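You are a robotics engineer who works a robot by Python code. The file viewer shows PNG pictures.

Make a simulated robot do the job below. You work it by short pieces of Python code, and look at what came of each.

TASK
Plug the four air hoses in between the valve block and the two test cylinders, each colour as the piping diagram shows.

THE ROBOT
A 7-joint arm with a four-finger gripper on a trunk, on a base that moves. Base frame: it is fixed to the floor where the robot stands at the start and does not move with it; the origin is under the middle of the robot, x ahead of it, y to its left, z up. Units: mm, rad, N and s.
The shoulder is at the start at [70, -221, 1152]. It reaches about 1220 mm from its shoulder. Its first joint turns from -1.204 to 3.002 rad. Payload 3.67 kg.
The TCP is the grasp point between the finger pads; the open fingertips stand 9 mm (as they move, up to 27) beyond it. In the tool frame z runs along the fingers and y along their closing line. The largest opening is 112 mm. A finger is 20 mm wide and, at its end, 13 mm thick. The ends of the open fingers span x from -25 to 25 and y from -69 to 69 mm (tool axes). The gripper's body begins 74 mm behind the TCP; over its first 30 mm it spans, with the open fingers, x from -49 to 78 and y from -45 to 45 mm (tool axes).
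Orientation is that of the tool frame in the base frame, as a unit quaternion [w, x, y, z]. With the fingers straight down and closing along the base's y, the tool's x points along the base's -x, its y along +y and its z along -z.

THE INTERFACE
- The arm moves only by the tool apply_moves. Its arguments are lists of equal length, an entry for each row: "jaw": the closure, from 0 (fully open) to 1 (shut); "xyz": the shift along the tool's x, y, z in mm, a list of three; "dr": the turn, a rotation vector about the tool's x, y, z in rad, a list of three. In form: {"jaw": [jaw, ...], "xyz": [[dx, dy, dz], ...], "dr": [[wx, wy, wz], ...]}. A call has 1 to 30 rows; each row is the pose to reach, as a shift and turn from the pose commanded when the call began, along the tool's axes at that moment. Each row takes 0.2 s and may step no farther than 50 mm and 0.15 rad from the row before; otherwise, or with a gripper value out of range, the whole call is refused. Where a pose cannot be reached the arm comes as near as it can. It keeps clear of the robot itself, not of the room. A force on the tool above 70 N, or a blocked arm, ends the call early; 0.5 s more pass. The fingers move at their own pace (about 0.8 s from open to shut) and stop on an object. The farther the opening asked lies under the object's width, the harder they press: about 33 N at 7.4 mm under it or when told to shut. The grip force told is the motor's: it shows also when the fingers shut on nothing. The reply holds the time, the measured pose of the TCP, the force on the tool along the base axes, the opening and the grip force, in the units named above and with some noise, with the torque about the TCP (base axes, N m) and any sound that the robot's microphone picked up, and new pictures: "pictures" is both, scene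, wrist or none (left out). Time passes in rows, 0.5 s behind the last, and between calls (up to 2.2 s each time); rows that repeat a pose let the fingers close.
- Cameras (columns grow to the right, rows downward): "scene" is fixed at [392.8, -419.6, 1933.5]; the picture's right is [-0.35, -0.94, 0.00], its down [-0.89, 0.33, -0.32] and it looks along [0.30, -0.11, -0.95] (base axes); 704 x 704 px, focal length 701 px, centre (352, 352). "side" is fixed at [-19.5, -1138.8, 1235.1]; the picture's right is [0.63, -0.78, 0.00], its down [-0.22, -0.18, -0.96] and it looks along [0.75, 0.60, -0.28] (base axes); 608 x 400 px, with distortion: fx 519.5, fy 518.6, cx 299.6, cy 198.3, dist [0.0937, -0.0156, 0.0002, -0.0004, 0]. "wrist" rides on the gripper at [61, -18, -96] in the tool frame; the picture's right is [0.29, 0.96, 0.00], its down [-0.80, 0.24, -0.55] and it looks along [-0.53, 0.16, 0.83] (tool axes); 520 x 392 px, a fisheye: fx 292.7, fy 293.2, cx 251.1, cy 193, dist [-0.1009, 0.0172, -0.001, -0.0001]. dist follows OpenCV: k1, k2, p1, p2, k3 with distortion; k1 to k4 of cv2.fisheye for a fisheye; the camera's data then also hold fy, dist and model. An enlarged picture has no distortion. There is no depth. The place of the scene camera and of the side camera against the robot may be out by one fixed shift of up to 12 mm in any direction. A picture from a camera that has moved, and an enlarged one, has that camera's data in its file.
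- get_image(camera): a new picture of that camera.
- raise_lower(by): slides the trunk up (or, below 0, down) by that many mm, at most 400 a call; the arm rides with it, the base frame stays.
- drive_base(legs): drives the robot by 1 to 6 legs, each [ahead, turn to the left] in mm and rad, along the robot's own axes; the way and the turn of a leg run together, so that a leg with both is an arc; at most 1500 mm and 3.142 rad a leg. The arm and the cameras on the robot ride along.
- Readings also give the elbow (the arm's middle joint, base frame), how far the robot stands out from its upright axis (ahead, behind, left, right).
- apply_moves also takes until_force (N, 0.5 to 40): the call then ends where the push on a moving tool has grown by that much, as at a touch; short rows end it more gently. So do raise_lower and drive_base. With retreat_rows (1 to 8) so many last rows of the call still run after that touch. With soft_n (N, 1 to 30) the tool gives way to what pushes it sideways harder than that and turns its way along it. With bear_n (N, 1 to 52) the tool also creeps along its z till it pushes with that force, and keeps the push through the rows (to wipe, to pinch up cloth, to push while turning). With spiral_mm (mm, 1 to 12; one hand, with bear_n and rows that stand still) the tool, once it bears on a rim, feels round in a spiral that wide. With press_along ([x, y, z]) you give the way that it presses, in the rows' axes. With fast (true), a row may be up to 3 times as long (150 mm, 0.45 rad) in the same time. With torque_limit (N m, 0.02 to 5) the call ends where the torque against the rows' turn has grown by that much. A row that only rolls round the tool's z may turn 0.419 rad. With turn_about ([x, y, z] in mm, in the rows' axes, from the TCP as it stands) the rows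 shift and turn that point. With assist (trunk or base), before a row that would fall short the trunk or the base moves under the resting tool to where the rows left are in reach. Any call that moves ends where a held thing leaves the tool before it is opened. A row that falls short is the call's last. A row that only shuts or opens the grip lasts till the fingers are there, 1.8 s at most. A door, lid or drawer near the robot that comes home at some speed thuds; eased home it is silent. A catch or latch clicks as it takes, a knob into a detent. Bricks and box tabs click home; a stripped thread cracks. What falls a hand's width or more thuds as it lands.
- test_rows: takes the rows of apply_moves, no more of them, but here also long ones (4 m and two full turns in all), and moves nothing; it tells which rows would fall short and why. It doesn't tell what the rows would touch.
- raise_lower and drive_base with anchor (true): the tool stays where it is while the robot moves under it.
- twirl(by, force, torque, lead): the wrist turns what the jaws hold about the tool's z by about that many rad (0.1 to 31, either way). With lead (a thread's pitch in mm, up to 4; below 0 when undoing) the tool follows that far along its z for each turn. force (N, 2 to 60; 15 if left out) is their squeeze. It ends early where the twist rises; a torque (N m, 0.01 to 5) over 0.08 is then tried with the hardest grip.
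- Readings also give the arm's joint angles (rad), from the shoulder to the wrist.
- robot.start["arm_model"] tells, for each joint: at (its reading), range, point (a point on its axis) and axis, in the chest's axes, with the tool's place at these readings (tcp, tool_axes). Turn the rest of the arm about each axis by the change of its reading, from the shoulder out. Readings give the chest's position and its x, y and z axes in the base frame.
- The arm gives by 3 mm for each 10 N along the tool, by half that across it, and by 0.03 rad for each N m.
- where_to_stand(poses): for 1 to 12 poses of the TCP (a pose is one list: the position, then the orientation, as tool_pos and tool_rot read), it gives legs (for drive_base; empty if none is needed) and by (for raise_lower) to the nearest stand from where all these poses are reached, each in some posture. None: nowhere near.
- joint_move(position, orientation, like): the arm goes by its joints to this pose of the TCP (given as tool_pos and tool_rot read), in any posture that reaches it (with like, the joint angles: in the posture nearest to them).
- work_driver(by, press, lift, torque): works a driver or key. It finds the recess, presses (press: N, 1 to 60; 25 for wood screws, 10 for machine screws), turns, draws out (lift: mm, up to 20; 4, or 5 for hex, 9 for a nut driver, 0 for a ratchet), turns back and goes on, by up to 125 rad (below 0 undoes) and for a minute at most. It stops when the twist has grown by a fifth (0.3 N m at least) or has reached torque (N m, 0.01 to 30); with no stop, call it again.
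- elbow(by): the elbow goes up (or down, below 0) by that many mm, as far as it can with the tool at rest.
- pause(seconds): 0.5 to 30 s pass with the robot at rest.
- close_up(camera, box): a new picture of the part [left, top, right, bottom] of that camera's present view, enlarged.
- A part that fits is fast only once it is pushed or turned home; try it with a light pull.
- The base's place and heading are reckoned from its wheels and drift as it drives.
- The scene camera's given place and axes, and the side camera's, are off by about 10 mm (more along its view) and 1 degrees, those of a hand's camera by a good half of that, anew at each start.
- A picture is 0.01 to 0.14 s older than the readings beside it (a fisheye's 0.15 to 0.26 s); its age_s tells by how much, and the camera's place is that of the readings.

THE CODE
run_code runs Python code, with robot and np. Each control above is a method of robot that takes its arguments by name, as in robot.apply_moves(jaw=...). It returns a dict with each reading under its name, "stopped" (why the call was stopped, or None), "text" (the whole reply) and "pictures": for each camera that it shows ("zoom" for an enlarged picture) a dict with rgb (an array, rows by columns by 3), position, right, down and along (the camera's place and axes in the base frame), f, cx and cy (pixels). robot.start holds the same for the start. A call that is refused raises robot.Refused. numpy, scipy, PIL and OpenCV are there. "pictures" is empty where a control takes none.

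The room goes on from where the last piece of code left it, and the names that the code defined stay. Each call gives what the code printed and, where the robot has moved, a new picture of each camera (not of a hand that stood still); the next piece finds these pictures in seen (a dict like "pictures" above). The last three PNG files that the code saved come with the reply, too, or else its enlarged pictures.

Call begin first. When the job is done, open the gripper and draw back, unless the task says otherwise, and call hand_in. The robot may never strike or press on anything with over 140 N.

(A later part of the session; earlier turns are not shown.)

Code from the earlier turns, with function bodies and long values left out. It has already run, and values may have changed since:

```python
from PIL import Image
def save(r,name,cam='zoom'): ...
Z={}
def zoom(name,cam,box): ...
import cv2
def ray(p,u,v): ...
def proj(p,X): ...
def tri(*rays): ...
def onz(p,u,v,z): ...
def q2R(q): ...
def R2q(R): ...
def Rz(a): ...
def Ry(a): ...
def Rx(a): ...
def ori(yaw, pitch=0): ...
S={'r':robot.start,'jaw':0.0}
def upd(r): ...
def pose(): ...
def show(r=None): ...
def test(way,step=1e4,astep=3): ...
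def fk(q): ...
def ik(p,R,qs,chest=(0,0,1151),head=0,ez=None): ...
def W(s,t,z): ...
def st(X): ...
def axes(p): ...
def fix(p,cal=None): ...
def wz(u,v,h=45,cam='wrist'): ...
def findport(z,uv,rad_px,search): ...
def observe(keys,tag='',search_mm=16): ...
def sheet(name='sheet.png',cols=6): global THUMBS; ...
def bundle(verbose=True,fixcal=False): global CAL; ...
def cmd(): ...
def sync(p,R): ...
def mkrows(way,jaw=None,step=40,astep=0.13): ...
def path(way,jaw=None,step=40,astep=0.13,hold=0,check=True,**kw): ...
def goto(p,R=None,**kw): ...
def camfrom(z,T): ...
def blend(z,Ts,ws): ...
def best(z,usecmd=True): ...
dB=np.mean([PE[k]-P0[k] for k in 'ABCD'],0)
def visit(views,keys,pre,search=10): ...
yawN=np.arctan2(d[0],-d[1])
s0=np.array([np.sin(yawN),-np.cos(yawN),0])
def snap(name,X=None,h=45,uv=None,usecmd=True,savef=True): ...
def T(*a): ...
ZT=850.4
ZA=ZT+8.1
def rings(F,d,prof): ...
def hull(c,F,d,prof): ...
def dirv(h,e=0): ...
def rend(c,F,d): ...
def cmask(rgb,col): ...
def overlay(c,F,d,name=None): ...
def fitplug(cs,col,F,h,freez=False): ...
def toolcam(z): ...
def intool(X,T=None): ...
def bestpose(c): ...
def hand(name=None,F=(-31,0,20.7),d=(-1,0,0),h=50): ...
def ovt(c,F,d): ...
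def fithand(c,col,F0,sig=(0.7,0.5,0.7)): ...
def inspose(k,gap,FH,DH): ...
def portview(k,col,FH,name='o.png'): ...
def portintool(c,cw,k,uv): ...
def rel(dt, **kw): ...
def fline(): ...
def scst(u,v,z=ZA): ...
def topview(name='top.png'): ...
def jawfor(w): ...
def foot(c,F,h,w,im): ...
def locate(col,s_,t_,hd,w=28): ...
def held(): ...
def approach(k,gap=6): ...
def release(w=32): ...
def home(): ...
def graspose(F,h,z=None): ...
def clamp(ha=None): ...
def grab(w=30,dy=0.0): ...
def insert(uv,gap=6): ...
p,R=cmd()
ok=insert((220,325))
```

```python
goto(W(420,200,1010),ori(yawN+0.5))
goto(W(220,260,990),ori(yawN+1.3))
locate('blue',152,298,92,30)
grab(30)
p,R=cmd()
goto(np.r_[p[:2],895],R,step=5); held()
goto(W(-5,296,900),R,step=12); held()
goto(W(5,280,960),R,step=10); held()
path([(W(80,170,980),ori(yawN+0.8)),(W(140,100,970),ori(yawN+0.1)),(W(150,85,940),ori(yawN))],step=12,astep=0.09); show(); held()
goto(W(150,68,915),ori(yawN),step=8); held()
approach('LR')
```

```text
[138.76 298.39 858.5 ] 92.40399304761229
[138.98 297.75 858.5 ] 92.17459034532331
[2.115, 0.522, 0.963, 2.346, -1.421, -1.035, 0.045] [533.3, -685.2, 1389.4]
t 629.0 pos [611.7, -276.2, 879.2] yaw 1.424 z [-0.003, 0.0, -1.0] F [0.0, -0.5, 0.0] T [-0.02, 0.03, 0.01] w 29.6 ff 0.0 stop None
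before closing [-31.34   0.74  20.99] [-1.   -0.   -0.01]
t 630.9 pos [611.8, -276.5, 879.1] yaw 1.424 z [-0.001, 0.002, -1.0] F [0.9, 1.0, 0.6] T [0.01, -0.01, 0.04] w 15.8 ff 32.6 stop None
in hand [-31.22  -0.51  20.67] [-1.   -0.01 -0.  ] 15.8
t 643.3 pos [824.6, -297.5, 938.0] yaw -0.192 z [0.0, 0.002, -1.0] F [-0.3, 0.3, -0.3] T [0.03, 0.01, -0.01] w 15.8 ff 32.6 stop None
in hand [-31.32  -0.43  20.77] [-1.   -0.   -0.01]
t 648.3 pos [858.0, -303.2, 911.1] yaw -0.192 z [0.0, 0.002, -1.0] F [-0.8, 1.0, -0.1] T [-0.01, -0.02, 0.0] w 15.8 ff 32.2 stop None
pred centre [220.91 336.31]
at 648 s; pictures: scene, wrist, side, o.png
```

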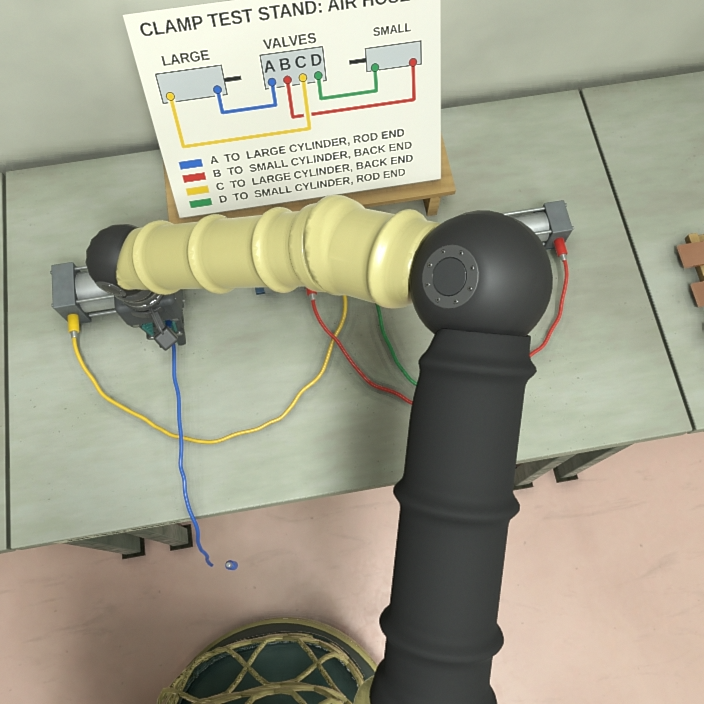

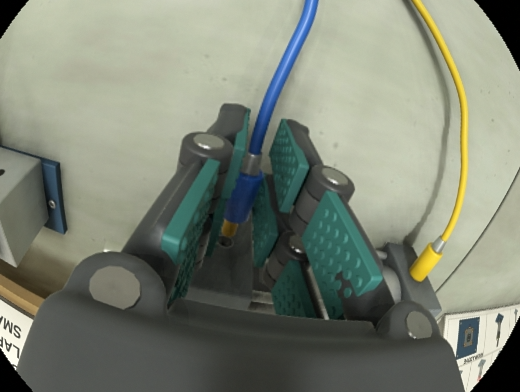

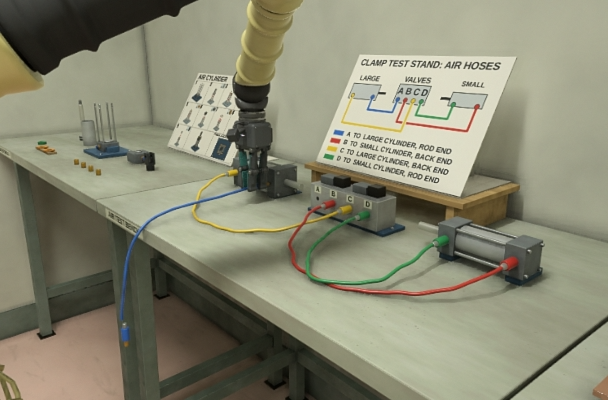

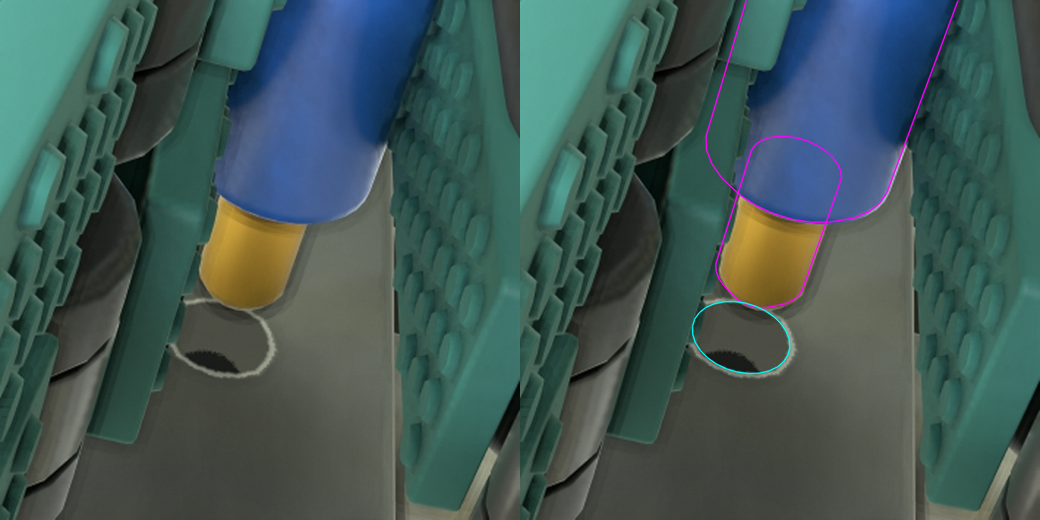

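```python
goto(W(150,80,930),ori(yawN),step=6); held()
upd(robot.pause(seconds=4)); show()
zoom('h1','scene',[140,470,300,630]); zoom('h2','side',[70,190,230,370]);
```

```text
t 656.4 pos [827.8, -297.6, 930.1] yaw -0.192 z [0.0, 0.002, -1.0] F [0.0, -1.7, 0.1] T [0.0, 0.0, -0.03] w 15.8 ff 33.6 stop None
at 656 s; pictures: scene, wrist, side, h1.png, h2.png
```

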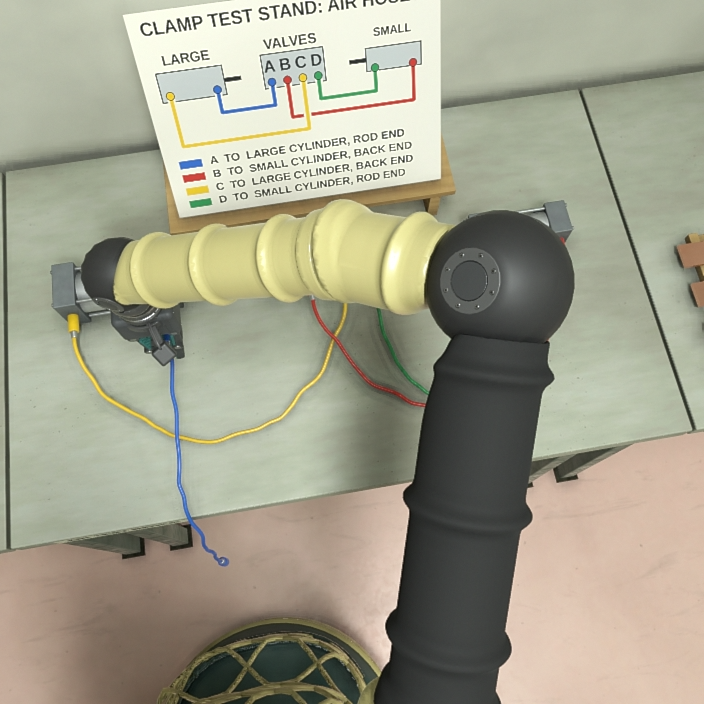

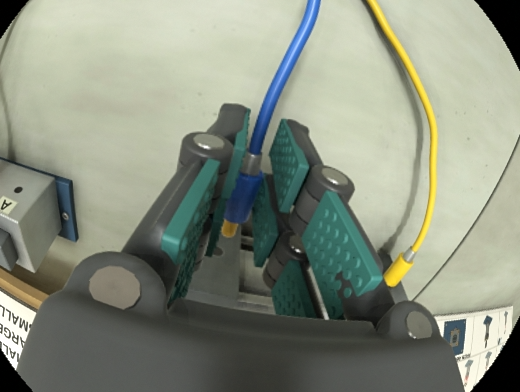

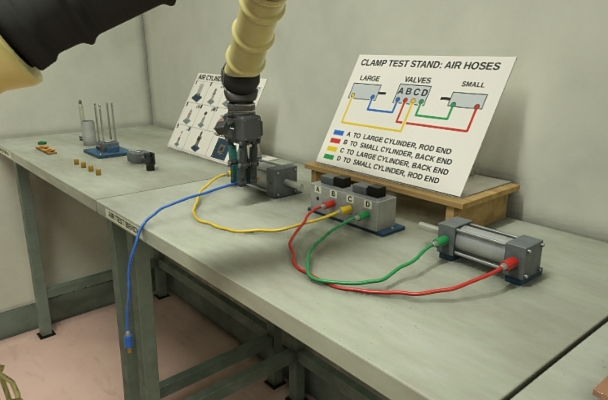

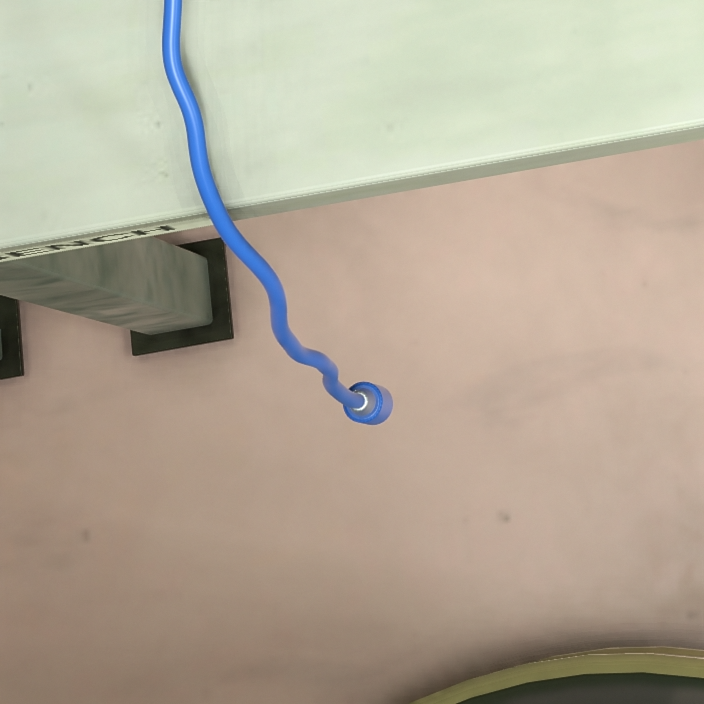

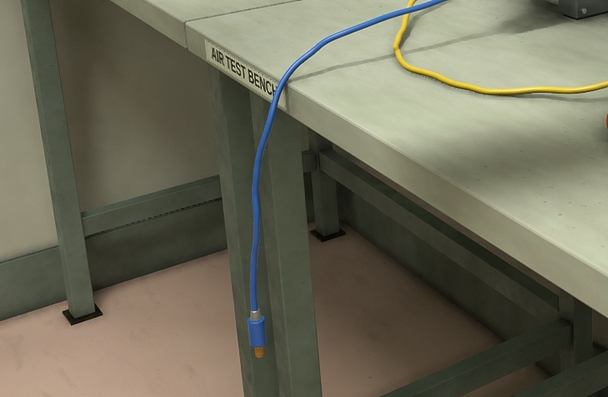

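```python
print(S['r']['trunk travel left (down, up)'])
r=upd(robot.raise_lower(by=230,until_force=5)); show(); held()
if r['stopped']: S['C']=pose()
else: S['C']=(cmd()[0]+[0,0,230],cmd()[1])
print(cmd()[0],r['elbow'],r['joint angles'])
for zt in (1240,1320):
    r=goto(W(150,80,zt),ori(yawN),step=5,until_force=4); show(); held()
    if r['stopped']: break
print(r['elbow'],r['joint angles'])
```

```text
[-614.0, 226.0]
t 671.2 pos [830.7, -298.3, 1156.2] yaw -0.192 z [0.0, 0.002, -1.0] F [-0.4, 0.0, -0.3] T [-0.01, 0.0, 0.0] w 15.8 ff 33.3 stop None
[ 828.32 -298.14 1160.  ] [571.9, -623.2, 1619.4] [2.107, 0.374, 0.852, 1.836, -1.148, -1.005, 1.175]
t 675.0 pos [830.3, -297.4, 1236.4] yaw -0.192 z [0.0, 0.002, -1.0] F [0.0, 0.6, -0.7] T [0.03, -0.03, 0.02] w 15.8 ff 32.9 stop None
t 678.6 pos [828.9, -296.3, 1315.9] yaw -0.192 z [0.0, 0.002, -1.0] F [-0.9, -0.2, -0.4] T [0.01, -0.03, -0.01] w 15.8 ff 33.1 stop None
[522.3, -631.4, 1690.9] [2.271, 0.415, 0.953, 1.794, -0.977, -1.206, 1.084]
at 679 s; pictures: scene, wrist, side
```

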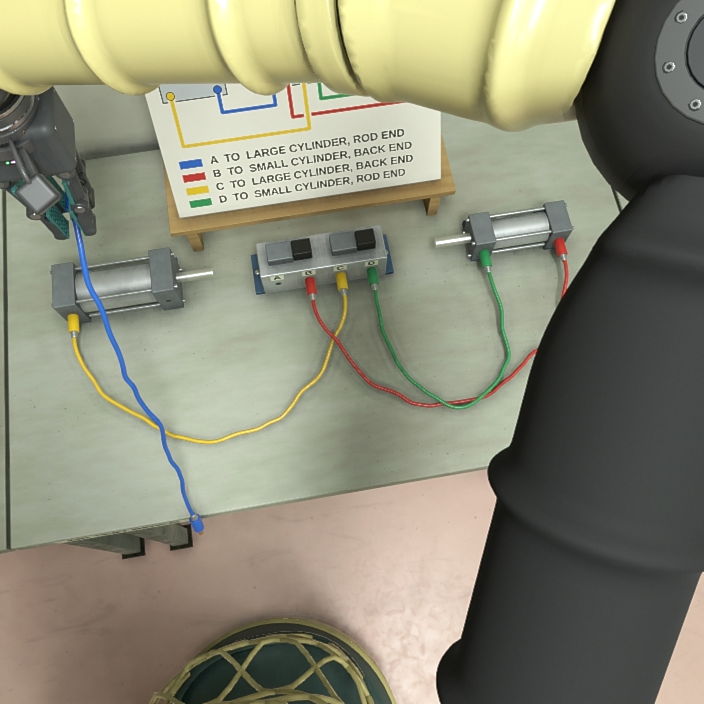

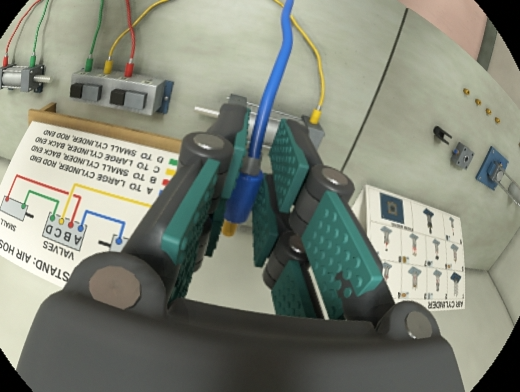

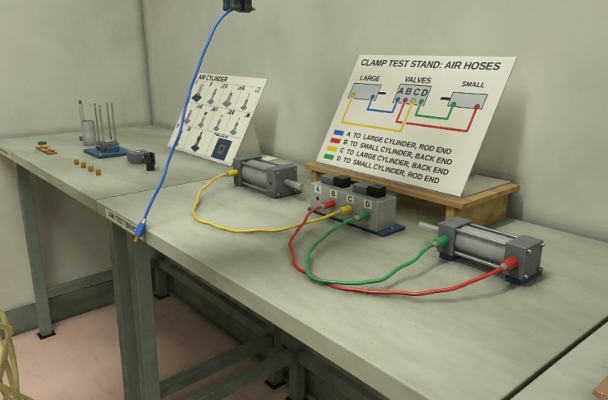

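```python
S['C']=(cmd()[0]-[0,0,4],cmd()[1])
print(fithand(hand(),'blue',(-31.2,-0.3,20.7)))
for w_ in [(150,150,1358),(150,200,1390)]:
    r=goto(W(*w_),ori(yawN),step=4,until_force=4); show(); held()
    if r['stopped']: break
upd(robot.pause(seconds=2)); print(S['r']['elbow'],S['r']['joint angles'])
zoom('h1','scene',[110,420,270,580]); zoom('h2','side',[80,140,240,270]);
```

```text
(array([-31.18,  -0.44,  20.6 ]), array([-1.  , -0.01, -0.01]))
t 683.7 pos [759.6, -285.7, 1358.9] yaw -0.192 z [0.0, 0.002, -1.0] F [-0.6, -0.1, -0.9] T [0.03, -0.03, -0.03] w 15.8 ff 32.6 stop None
t 687.4 pos [711.6, -275.0, 1390.5] yaw -0.192 z [0.0, 0.002, -1.0] F [0.2, 1.3, -0.8] T [-0.02, -0.08, -0.01] w 15.8 ff 32.9 stop None
[445.4, -656.9, 1739.6] [2.443, 0.49, 1.023, 2.016, -0.89, -1.25, 1.215]
at 690 s; pictures: scene, wrist, side, h1.png, h2.png
```

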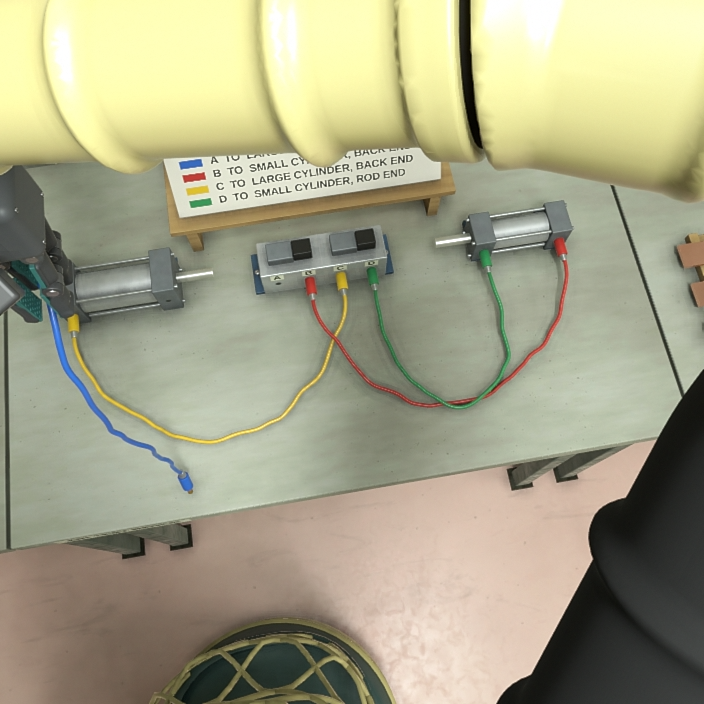

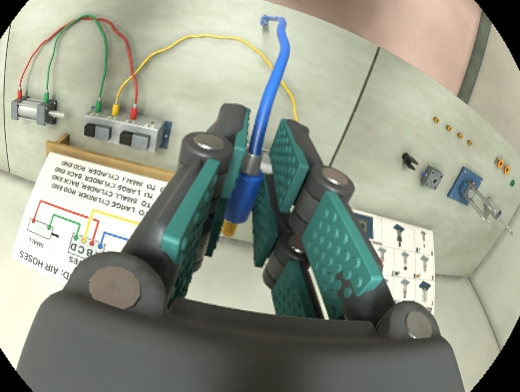

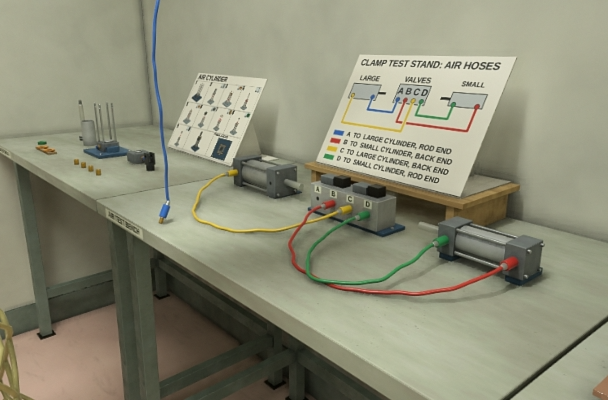

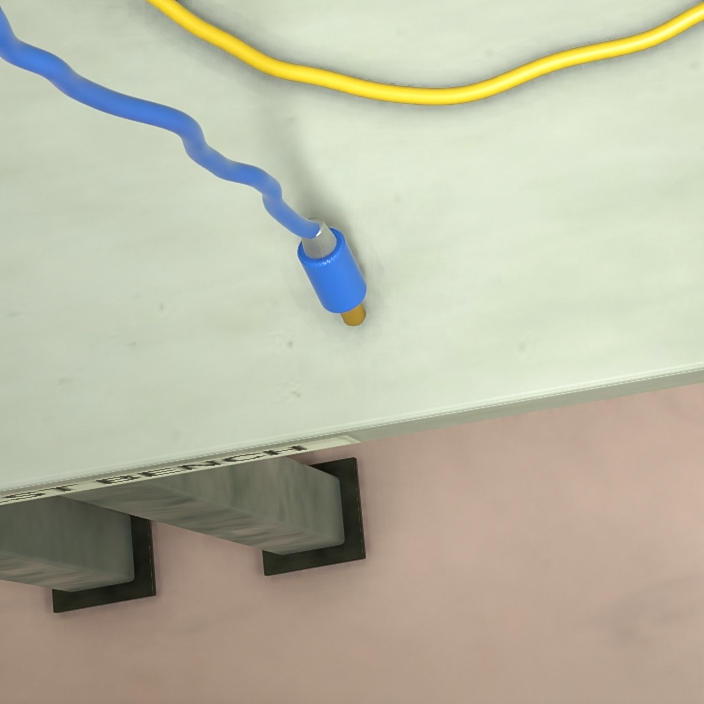

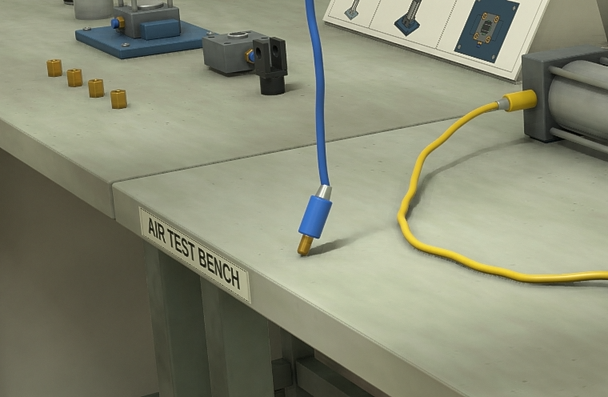

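```python
for nm,uv in dict(clevis=(272,92),nut=(119,106),tip=(303,256)).items(): print(nm,st(onz(Z['h2'],*uv,ZT-dB[2])+dB))
r=upd(robot.elbow(by=-100)); print(r['elbow'],r['joint angles']); show(); held()
goto(W(150,205,1408),ori(yawN),step=2); held()
way=[]
for a in np.linspace(0,1,7)[1:]:
    b=a*a*(3-2*a)
    y=yawN-np.pi/2*b; P=W(150-235*b,290-65*b,1408)
    way.append((P+85*dirv(y),ori(y)))
test(way,40,0.13)
for i in range(0,6,2):
    path(way[i:i+2],step=6,astep=0.04); held()
upd(robot.pause(seconds=5)); show(); print(S['r']['elbow'],S['r']['joint angles'])
zoom('h2','side',[60,120,220,250]);
```

```text
clevis [-333.84   89.52  850.4 ]
nut [-373.56  228.55  850.4 ]
tip [152.07 290.67 850.4 ]
[497.5, -706.3, 1641.0] [2.168, 0.586, 1.346, 2.018, -1.075, -1.477, 1.372]
t 691.0 pos [711.6, -274.1, 1389.3] yaw -0.192 z [0.0, 0.002, -1.0] F [0.9, 0.4, -0.3] T [-0.01, -0.01, 0.0] w 15.8 ff 32.9 stop None
every row is in reach
t 709.5 pos [714.5, -121.9, 1409.0] yaw -1.758 z [0.0, 0.003, -1.0] F [0.1, -0.2, -0.4] T [-0.06, 0.02, -0.02] w 15.8 ff 32.9 stop None
[481.2, -509.2, 1788.4] [2.484, 0.197, 1.066, 1.876, -0.723, -1.173, 2.845]
at 710 s; pictures: scene, wrist, side, h2.png
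```

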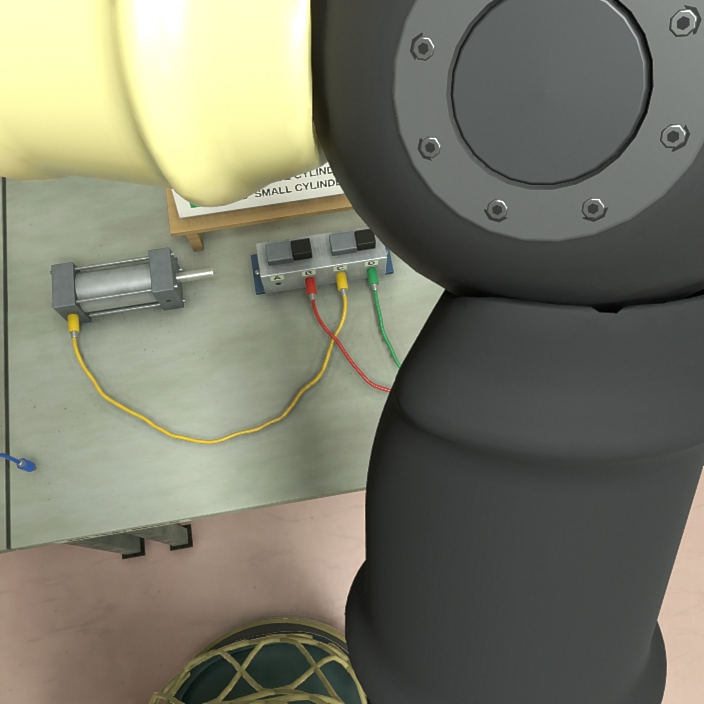

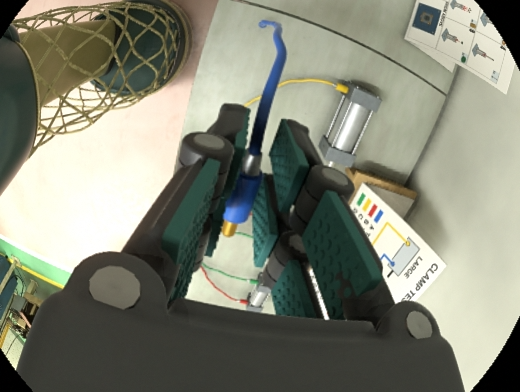

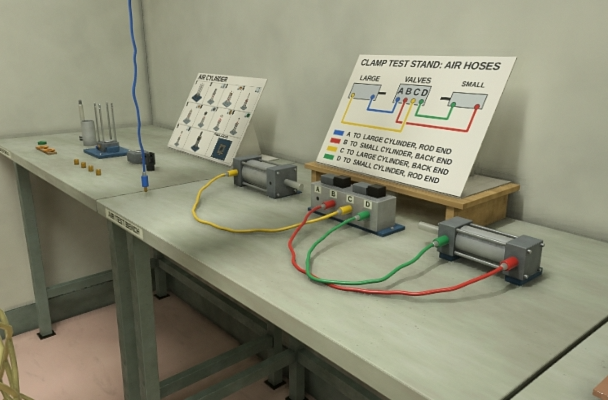

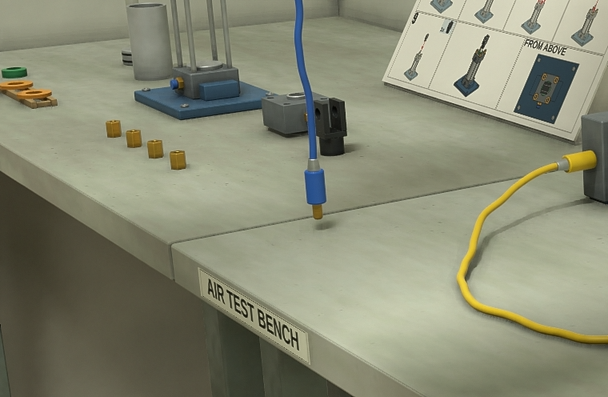

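```python
d2=np.radians
Ra=ori(yawN-d2(88));Rb=ori(yawN-d2(82))
goto(W(8,222,1396),Ra,step=3); goto(W(50,218,1375),Rb,step=4); held(); print(S['r']['elbow'])
goto(W(115,212,1320),Rb,step=6); held(); print(S['r']['elbow'])
goto(W(195,200,1230),Rb,step=8); held(); print(S['r']['elbow'])
goto(W(285,185,1110),Rb,step=8); held(); print(S['r']['elbow'])
r=upd(robot.pause(seconds=1)); show(); print(r['joint angles'])
zoom('h2','side',[100,130,320,280]);
```

```text
[469.0, -544.2, 1787.3]
[464.8, -587.9, 1768.5]
[473.7, -634.7, 1733.6]
[497.0, -674.0, 1676.6]
t 728.0 pos [700.4, -411.6, 1110.6] yaw -1.620 z [-0.003, 0.0, -1.0] F [0.3, -0.4, 0.0] T [0.01, -0.02, 0.0] w 15.8 ff 32.7 stop None
[2.297, 0.494, 0.522, 2.164, -1.253, -0.747, 2.635]
at 728 s; pictures: scene, wrist, side, h2.png
```

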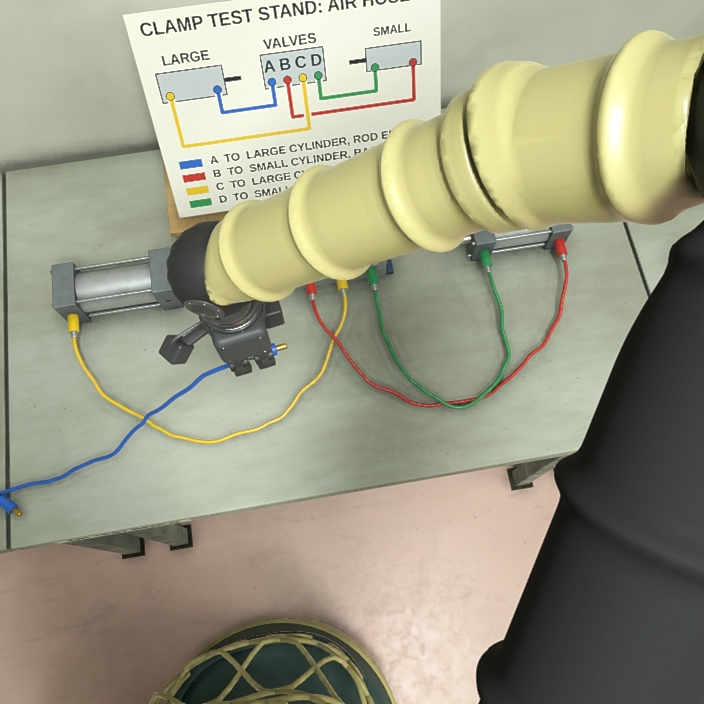

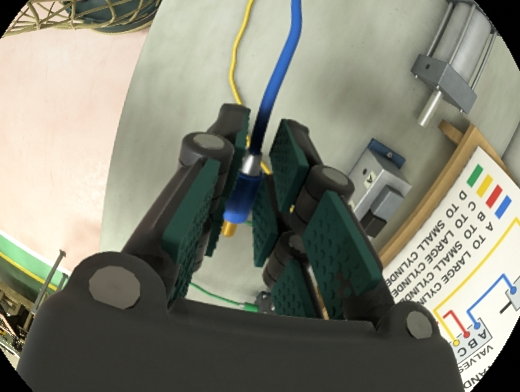

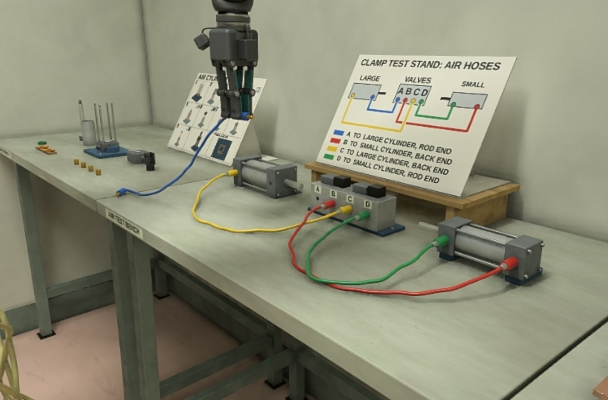

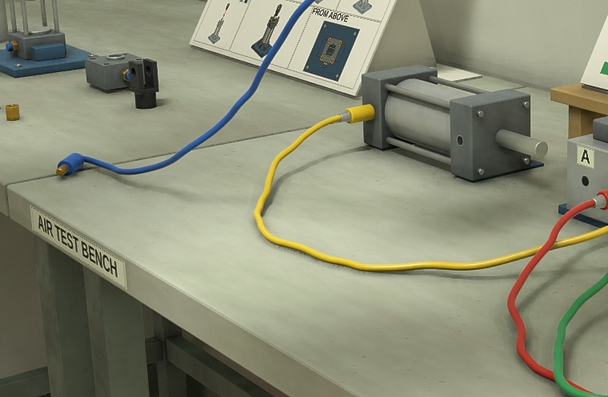

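```python
zoom('h1','scene',[0,440,118,558]); zoom('h2','side',[90,155,195,224]);
print(scst(10,505),scst(20,515))
```

```text
[-116.35  273.75  858.5 ] [-102.04  290.86  858.5 ]
at 728 s; pictures: h1.png, h2.png
```

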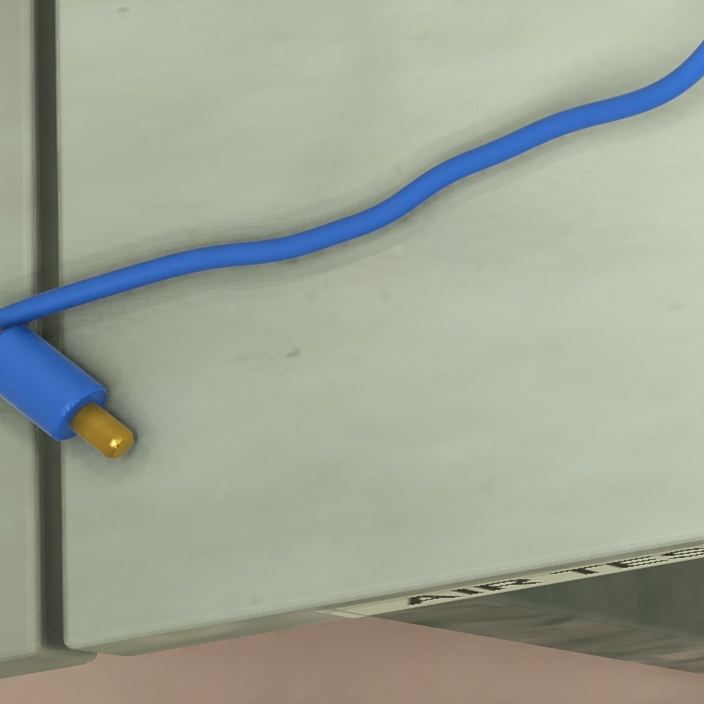

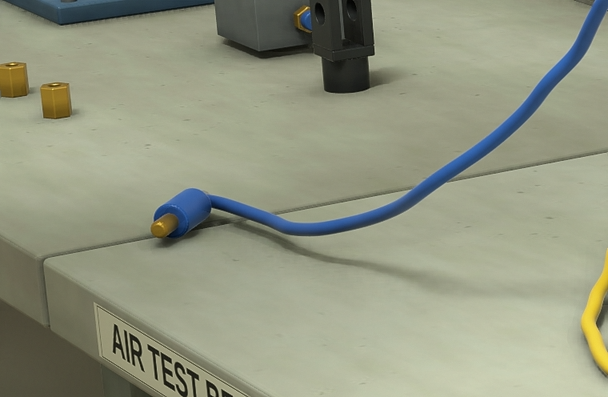

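```python
r=goto(W(345,172,1070),Rb,step=4,until_force=3); show(); held()
a=robot.close_up(camera='scene',box=[0,430,130,560])['pictures']['zoom']['rgb']
if not r['stopped']:
    r=goto(W(400,168,1050),Rb,step=4,until_force=3); show(); held()
upd(robot.pause(seconds=1))
b=robot.close_up(camera='scene',box=[0,430,130,560])['pictures']['zoom']['rgb']
Image.fromarray(np.hstack([a,b])).save('o.png'); zoom('h2','side',[100,160,205,229]);
```

```text
t 732.1 pos [700.6, -472.2, 1070.6] yaw -1.620 z [-0.003, 0.003, -1.0] F [-0.2, -0.5, -0.1] T [0.0, -0.04, 0.02] w 15.8 ff 32.9 stop None
t 735.7 pos [695.5, -528.0, 1050.6] yaw -1.622 z [-0.003, 0.0, -1.0] F [0.3, -0.1, 0.1] T [0.0, 0.03, 0.01] w 15.8 ff 33.1 stop None
at 737 s; pictures: scene, wrist, side, o.png, h2.png
```

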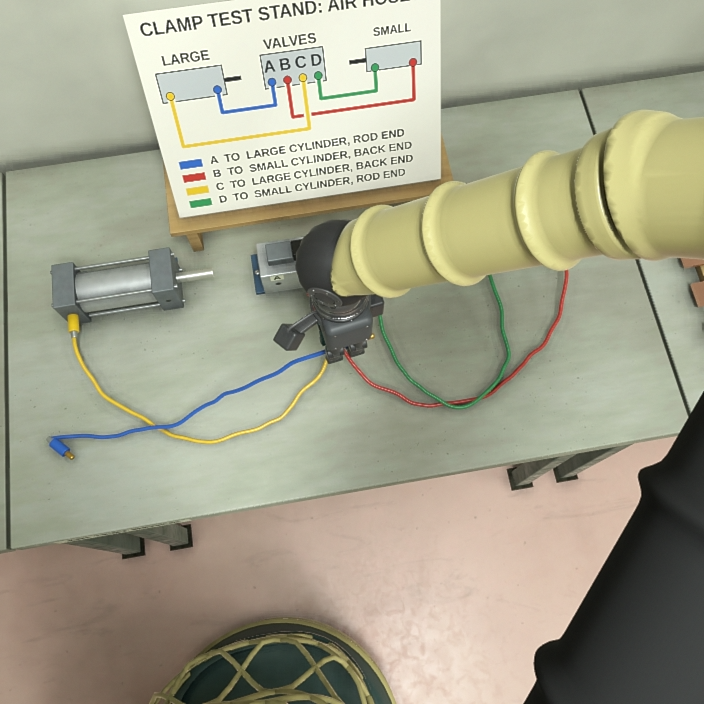

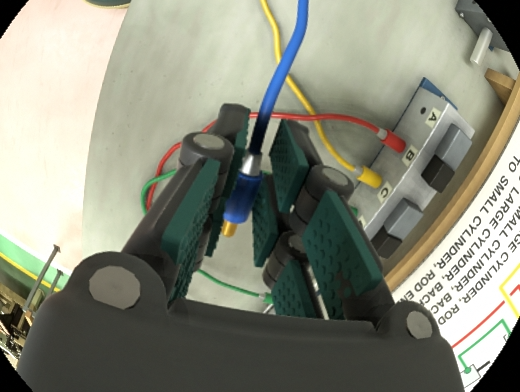

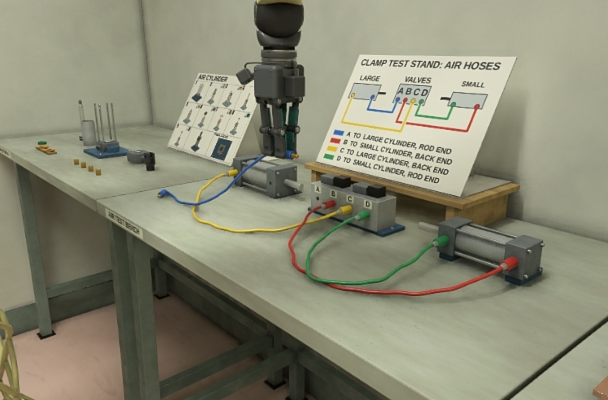

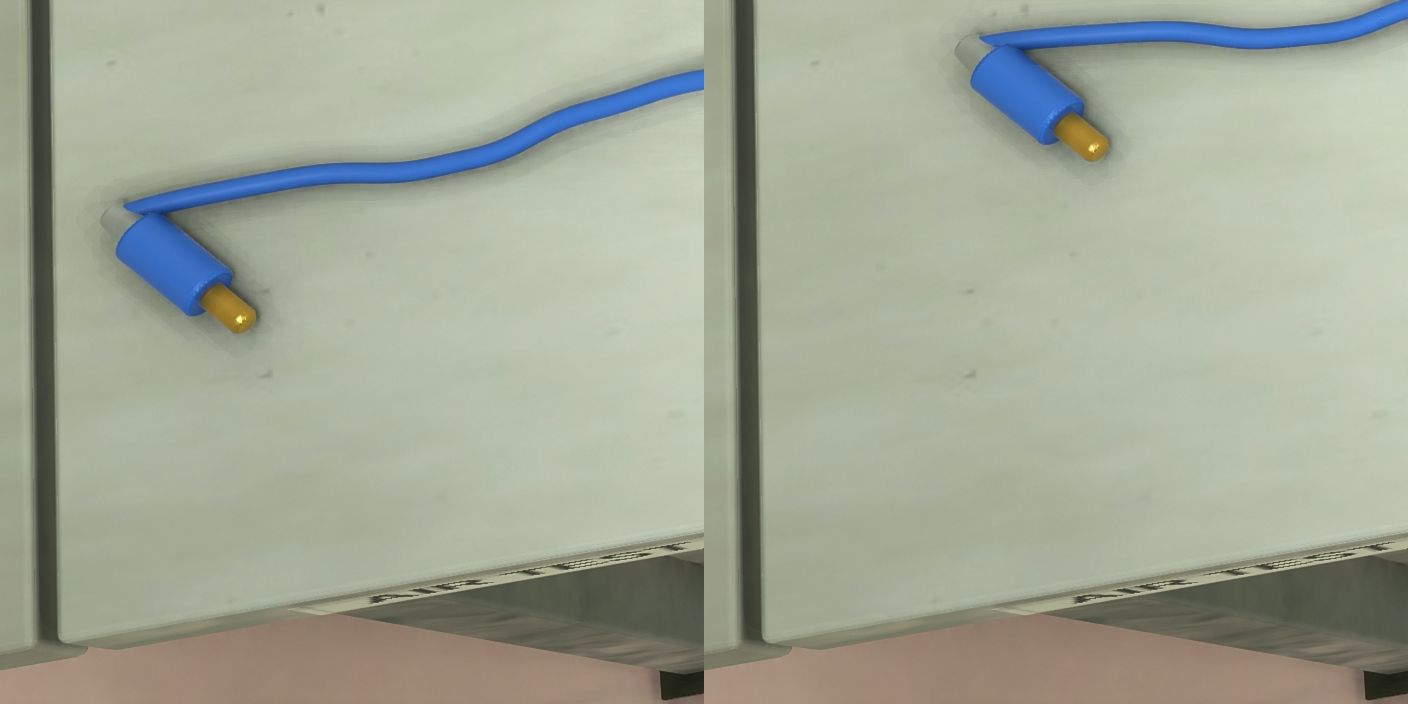

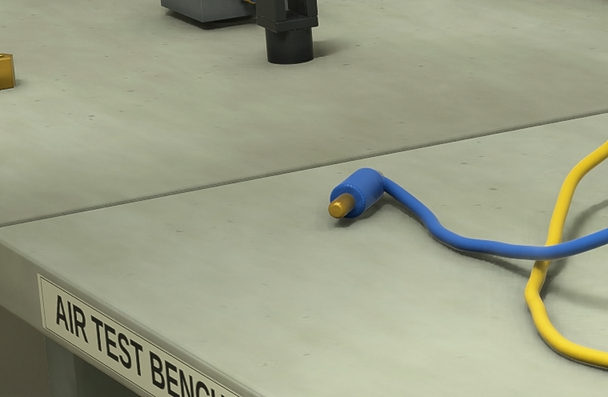

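```python
r=upd(robot.raise_lower(by=-212,anchor=True)); show(); held(); print(r['elbow'],r['joint angles'],r['chest position'])
sync(W(398,166,1045),Rb); show(); held()
goto(W(385,150,985),Rb,step=6); held()
goto(W(360,120,950),ori(yawN-d2(60)),step=5,astep=0.05); held()
upd(robot.pause(seconds=1)); show()
```

```text
t 740.4 pos [695.5, -527.6, 1051.0] yaw -1.620 z [-0.003, 0.0, -1.0] F [0.6, 0.0, 0.2] T [-0.02, 0.0, -0.03] w 15.8 ff 32.9 stop None
[343.8, -762.2, 1498.9] [2.592, 0.744, 0.466, 2.124, -1.054, -1.042, 2.283] [136.7, -157.7, 1182.8]
t 741.4 pos [696.3, -525.6, 1045.1] yaw -1.620 z [-0.003, 0.0, -1.0] F [0.2, 0.6, 0.1] T [-0.02, -0.02, -0.01] w 15.8 ff 32.8 stop None
t 747.8 pos [750.2, -496.3, 948.3] yaw -1.240 z [0.004, -0.001, -1.0] F [0.0, 0.1, -0.3] T [-0.04, 0.02, 0.01] w 15.8 ff 32.4 stop None
at 748 s; pictures: scene, wrist, side
```

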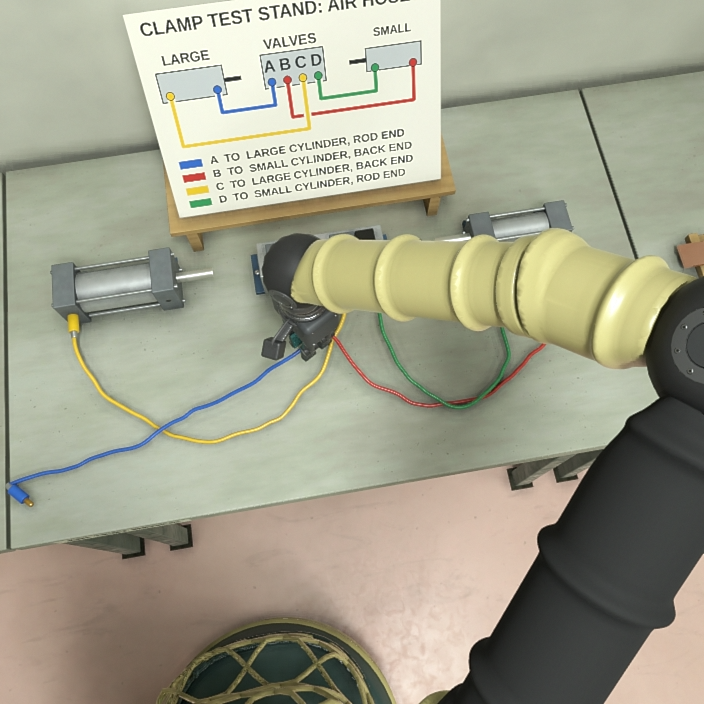

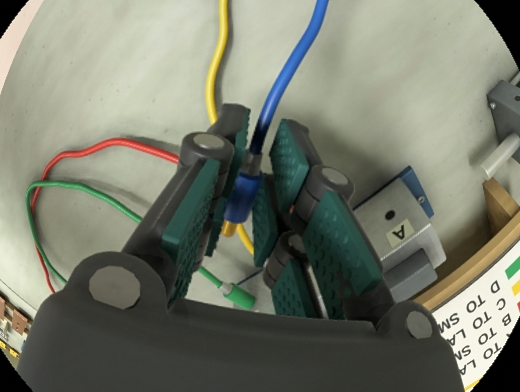

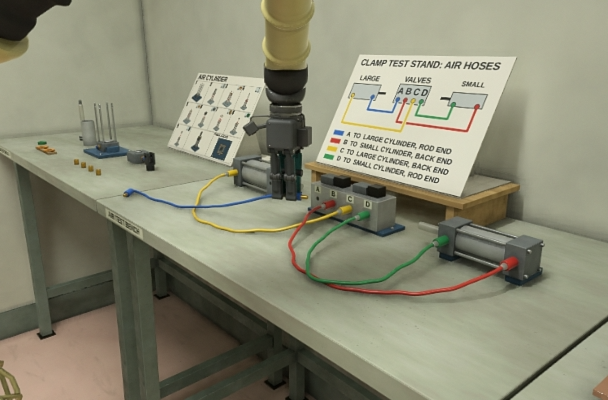

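```python
def blue_tmax():
    p=robot.get_image(camera='scene')['pictures']['scene']
    hsv=cv2.cvtColor(p['rgb'],cv2.COLOR_RGB2HSV); m=(hsv[...,0]>100)&(hsv[...,0]<120)&(hsv[...,1]>110)&(hsv[...,2]>90)
    m[:330]=False; v,u=np.nonzero(m); P=np.array([scst(a,b) for a,b in zip(u,v)])
    i=P[:,1].argmax(); print('blue outermost',P[i,:2],'leftmost',P[P[:,0].argmin(),:2]); return P[i,1]
blue_tmax()
okk=True
for s_,t_,z_,a in [(345,95,935,45),(335,78,922,30),(328,68,916,15),(325,64,914,0)]:
    goto(W(s_,t_,z_),ori(yawN-d2(a)),step=4,astep=0.04); held(); upd(robot.pause(seconds=0.6))
    if blue_tmax()>305: okk=False; break
if okk: approach('A'); blue_tmax()
```

```text
blue outermost [-98.77 272.3 ] leftmost [-119.02  254.01]
blue outermost [-103.25  277.45] leftmost [-123.49  259.21]
blue outermost [-103.25  277.45] leftmost [-123.47  257.72]
blue outermost [-100.26  273.53] leftmost [-120.47  252.27]
blue outermost [-89.78 263.45] leftmost [-110.03  243.55]
in hand [-31.21  -0.47  20.63] [-1.   -0.01 -0.01]
t 759.9 pos [824.2, -474.1, 911.2] yaw -0.196 z [0.0, 0.004, -1.0] F [-0.9, -0.5, -0.8] T [-0.01, 0.0, -0.04] w 15.8 ff 32.9 stop None
pred centre [216.79 331.98]
blue outermost [-82.28 257.26] leftmost [-102.56  238.8 ]
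at 760 s; pictures: scene, wrist, side, o.png
```

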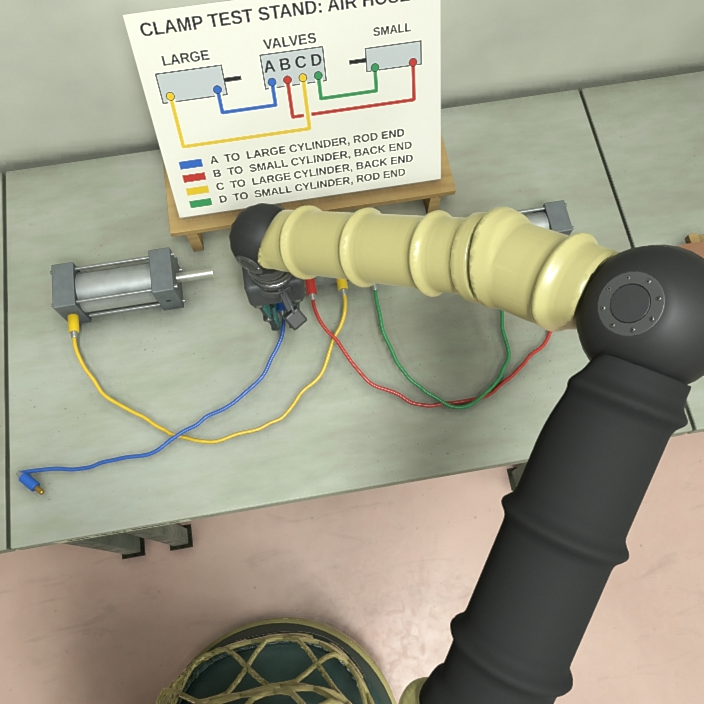

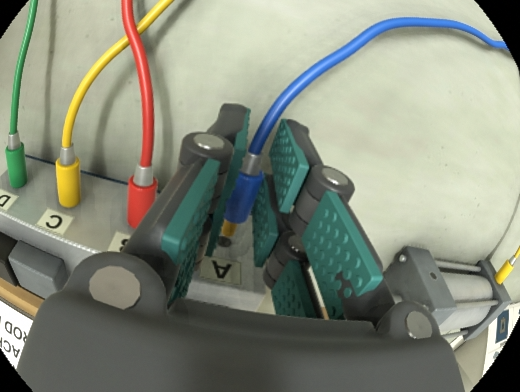

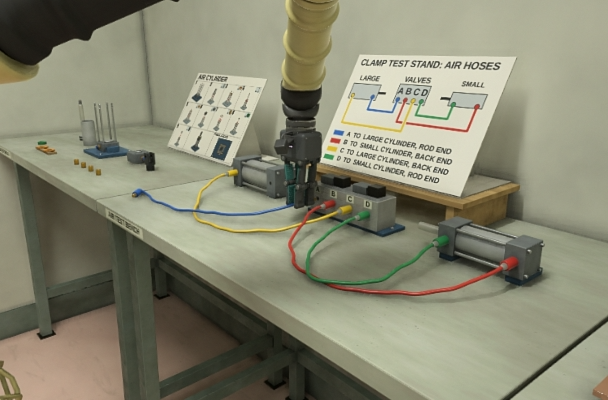

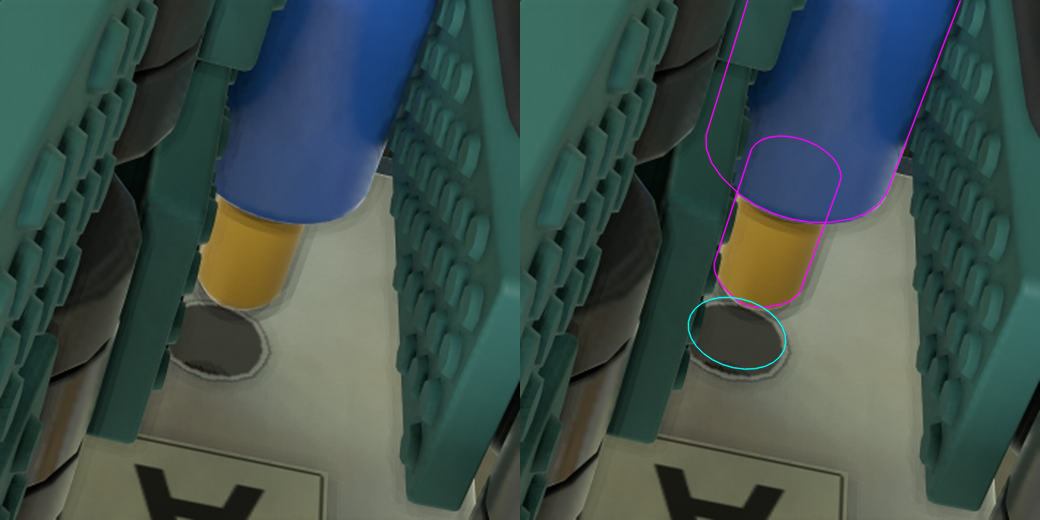

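```python
ok=insert((215,341))
if ok:
    release(30); blue_tmax()
    goto(W(100,200,1000),ori(yawN+0.6),jaw=0.3)
    goto(W(-60,250,945),ori(yawN+1.2)); upd(robot.pause(seconds=1)); show()
    snap('k1',W(-75,232,ZA),60)
    goto(W(-70,290,935),ori(yawN,0.35)); upd(robot.pause(seconds=1)); show()
    snap('k2',W(-75,232,ZA),60);
```

```text
seen [-50.8   -0.9   19.23] pred [-50.8   -0.83  20.42] tip [-45.21  -0.19  20.49]
corr [ 0.   -0.28 -0.27]
st [324.47  44.9  910.7 ] cmd t 45.7 F(push,s,z) -0.1 1.1 -0.5 w 15.8 
st [323.92  44.7  911.6 ] cmd t 44.5 F(push,s,z) 0.6 -0.4 -0.4 w 15.8 
st [324.26  42.8  910.8 ] cmd t 43.3 F(push,s,z) 0.8 -0.8 -0.5 w 15.8 
st [325.21  41.4  911.1 ] cmd t 42.1 F(push,s,z) 1.4 -0.2 -1.3 w 15.8 
st [325.32  40.87 911.2 ] cmd t 40.9 F(push,s,z) 2.4 -0.7 -2.1 w 15.8 
st [324.34  40.04 911.8 ] cmd t 39.7 F(push,s,z) 3.5 -1.7 -1.3 w 15.8 
st [323.71  39.96 910.3 ] cmd t 38.5 F(push,s,z) 3.3 -1.5 0.1 w 15.8 
st [324.56  36.94 910.8 ] cmd t 37.3 F(push,s,z) 3.2 -1.1 0.6 w 15.8 
st [324.09  38.76 911.1 ] cmd t 36.1 F(push,s,z) 5.2 0.7 1.1 w 15.8 
st [324.12  38.35 911.2 ] cmd t 34.9 F(push,s,z) 6.9 0.9 0.8 w 15.8 
st [323.31  36.27 913.  ] cmd t 33.7 F(push,s,z) 9.2 0.5 0.7 w 15.8 
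st [323.43  35.84 913.  ] cmd t 32.5 F(push,s,z) 10.4 0.4 1.3 w 15.8 
st [324.55  35.31 911.8 ] cmd t 31.3 F(push,s,z) 12.6 -0.2 1.1 w 15.8 
st [324.59  35.   911.8 ] cmd t 30.1 F(push,s,z) 13.8 -0.3 1.0 w 15.8 
>> heard: snap
st [324.2   31.41 911.5 ] cmd t 28.9 F(push,s,z) 10.6 0.1 0.6 w 15.8 snap
st [324.57  31.75 912.5 ] cmd t 27.7 F(push,s,z) 10.5 -0.3 0.8 w 15.8 
st [324.55  31.65 912.6 ] cmd t 26.5 F(push,s,z) 13.7 -0.1 -1.4 w 15.8 
st [324.55  31.65 912.6 ] cmd t 25.3 F(push,s,z) 16.8 0.0 0.9 w 15.8 
snap: snap depth 13.6
st [324.59  31.84 912.3 ] cmd t 30.9 F(push,s,z) 1.6 -1.0 -0.2 w 15.8 
st [324.61  31.94 912.2 ] cmd t 31.8 F(push,s,z) -2.7 -1.4 -0.1 w 15.8 
st [324.61  31.94 912.2 ] cmd t 32.7 F(push,s,z) -5.3 -1.2 -1.6 w 15.8 
st [324.61  31.94 912.1 ] cmd t 33.6 F(push,s,z) -5.5 -1.4 -1.6 w 15.8 
st [324.53  32.06 912.1 ] cmd t 34.5 F(push,s,z) -8.3 -1.2 -1.6 w 15.8 
moved under pull 0.4
st [324.61  31.94 912.3 ] cmd t 30.9 F(push,s,z) 0.3 -1.7 -1.2 w 15.8 
st [325.06  31.65 912.9 ] cmd t 30.9 F(push,s,z) 0.2 -0.2 -0.5 w 29.5 
blue outermost [-71.63 245.56] leftmost [-90.44 225.7 ]
t 787.7 pos [701.6, -61.1, 945.4] yaw 1.012 z [-0.003, -0.004, -1.0] F [-0.2, 0.1, 0.5] T [-0.02, -0.01, -0.02] w 78.4 ff 0.1 stop None
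t 791.2 pos [663.5, -40.9, 934.6] yaw -0.189 z [0.338, -0.064, -0.939] F [1.1, 0.2, -0.3] T [0.01, 0.0, -0.01] w 78.4 ff 0.0 stop None
at 791 s; pictures: scene, wrist, side, o1.png, k1.png, k2.png
```

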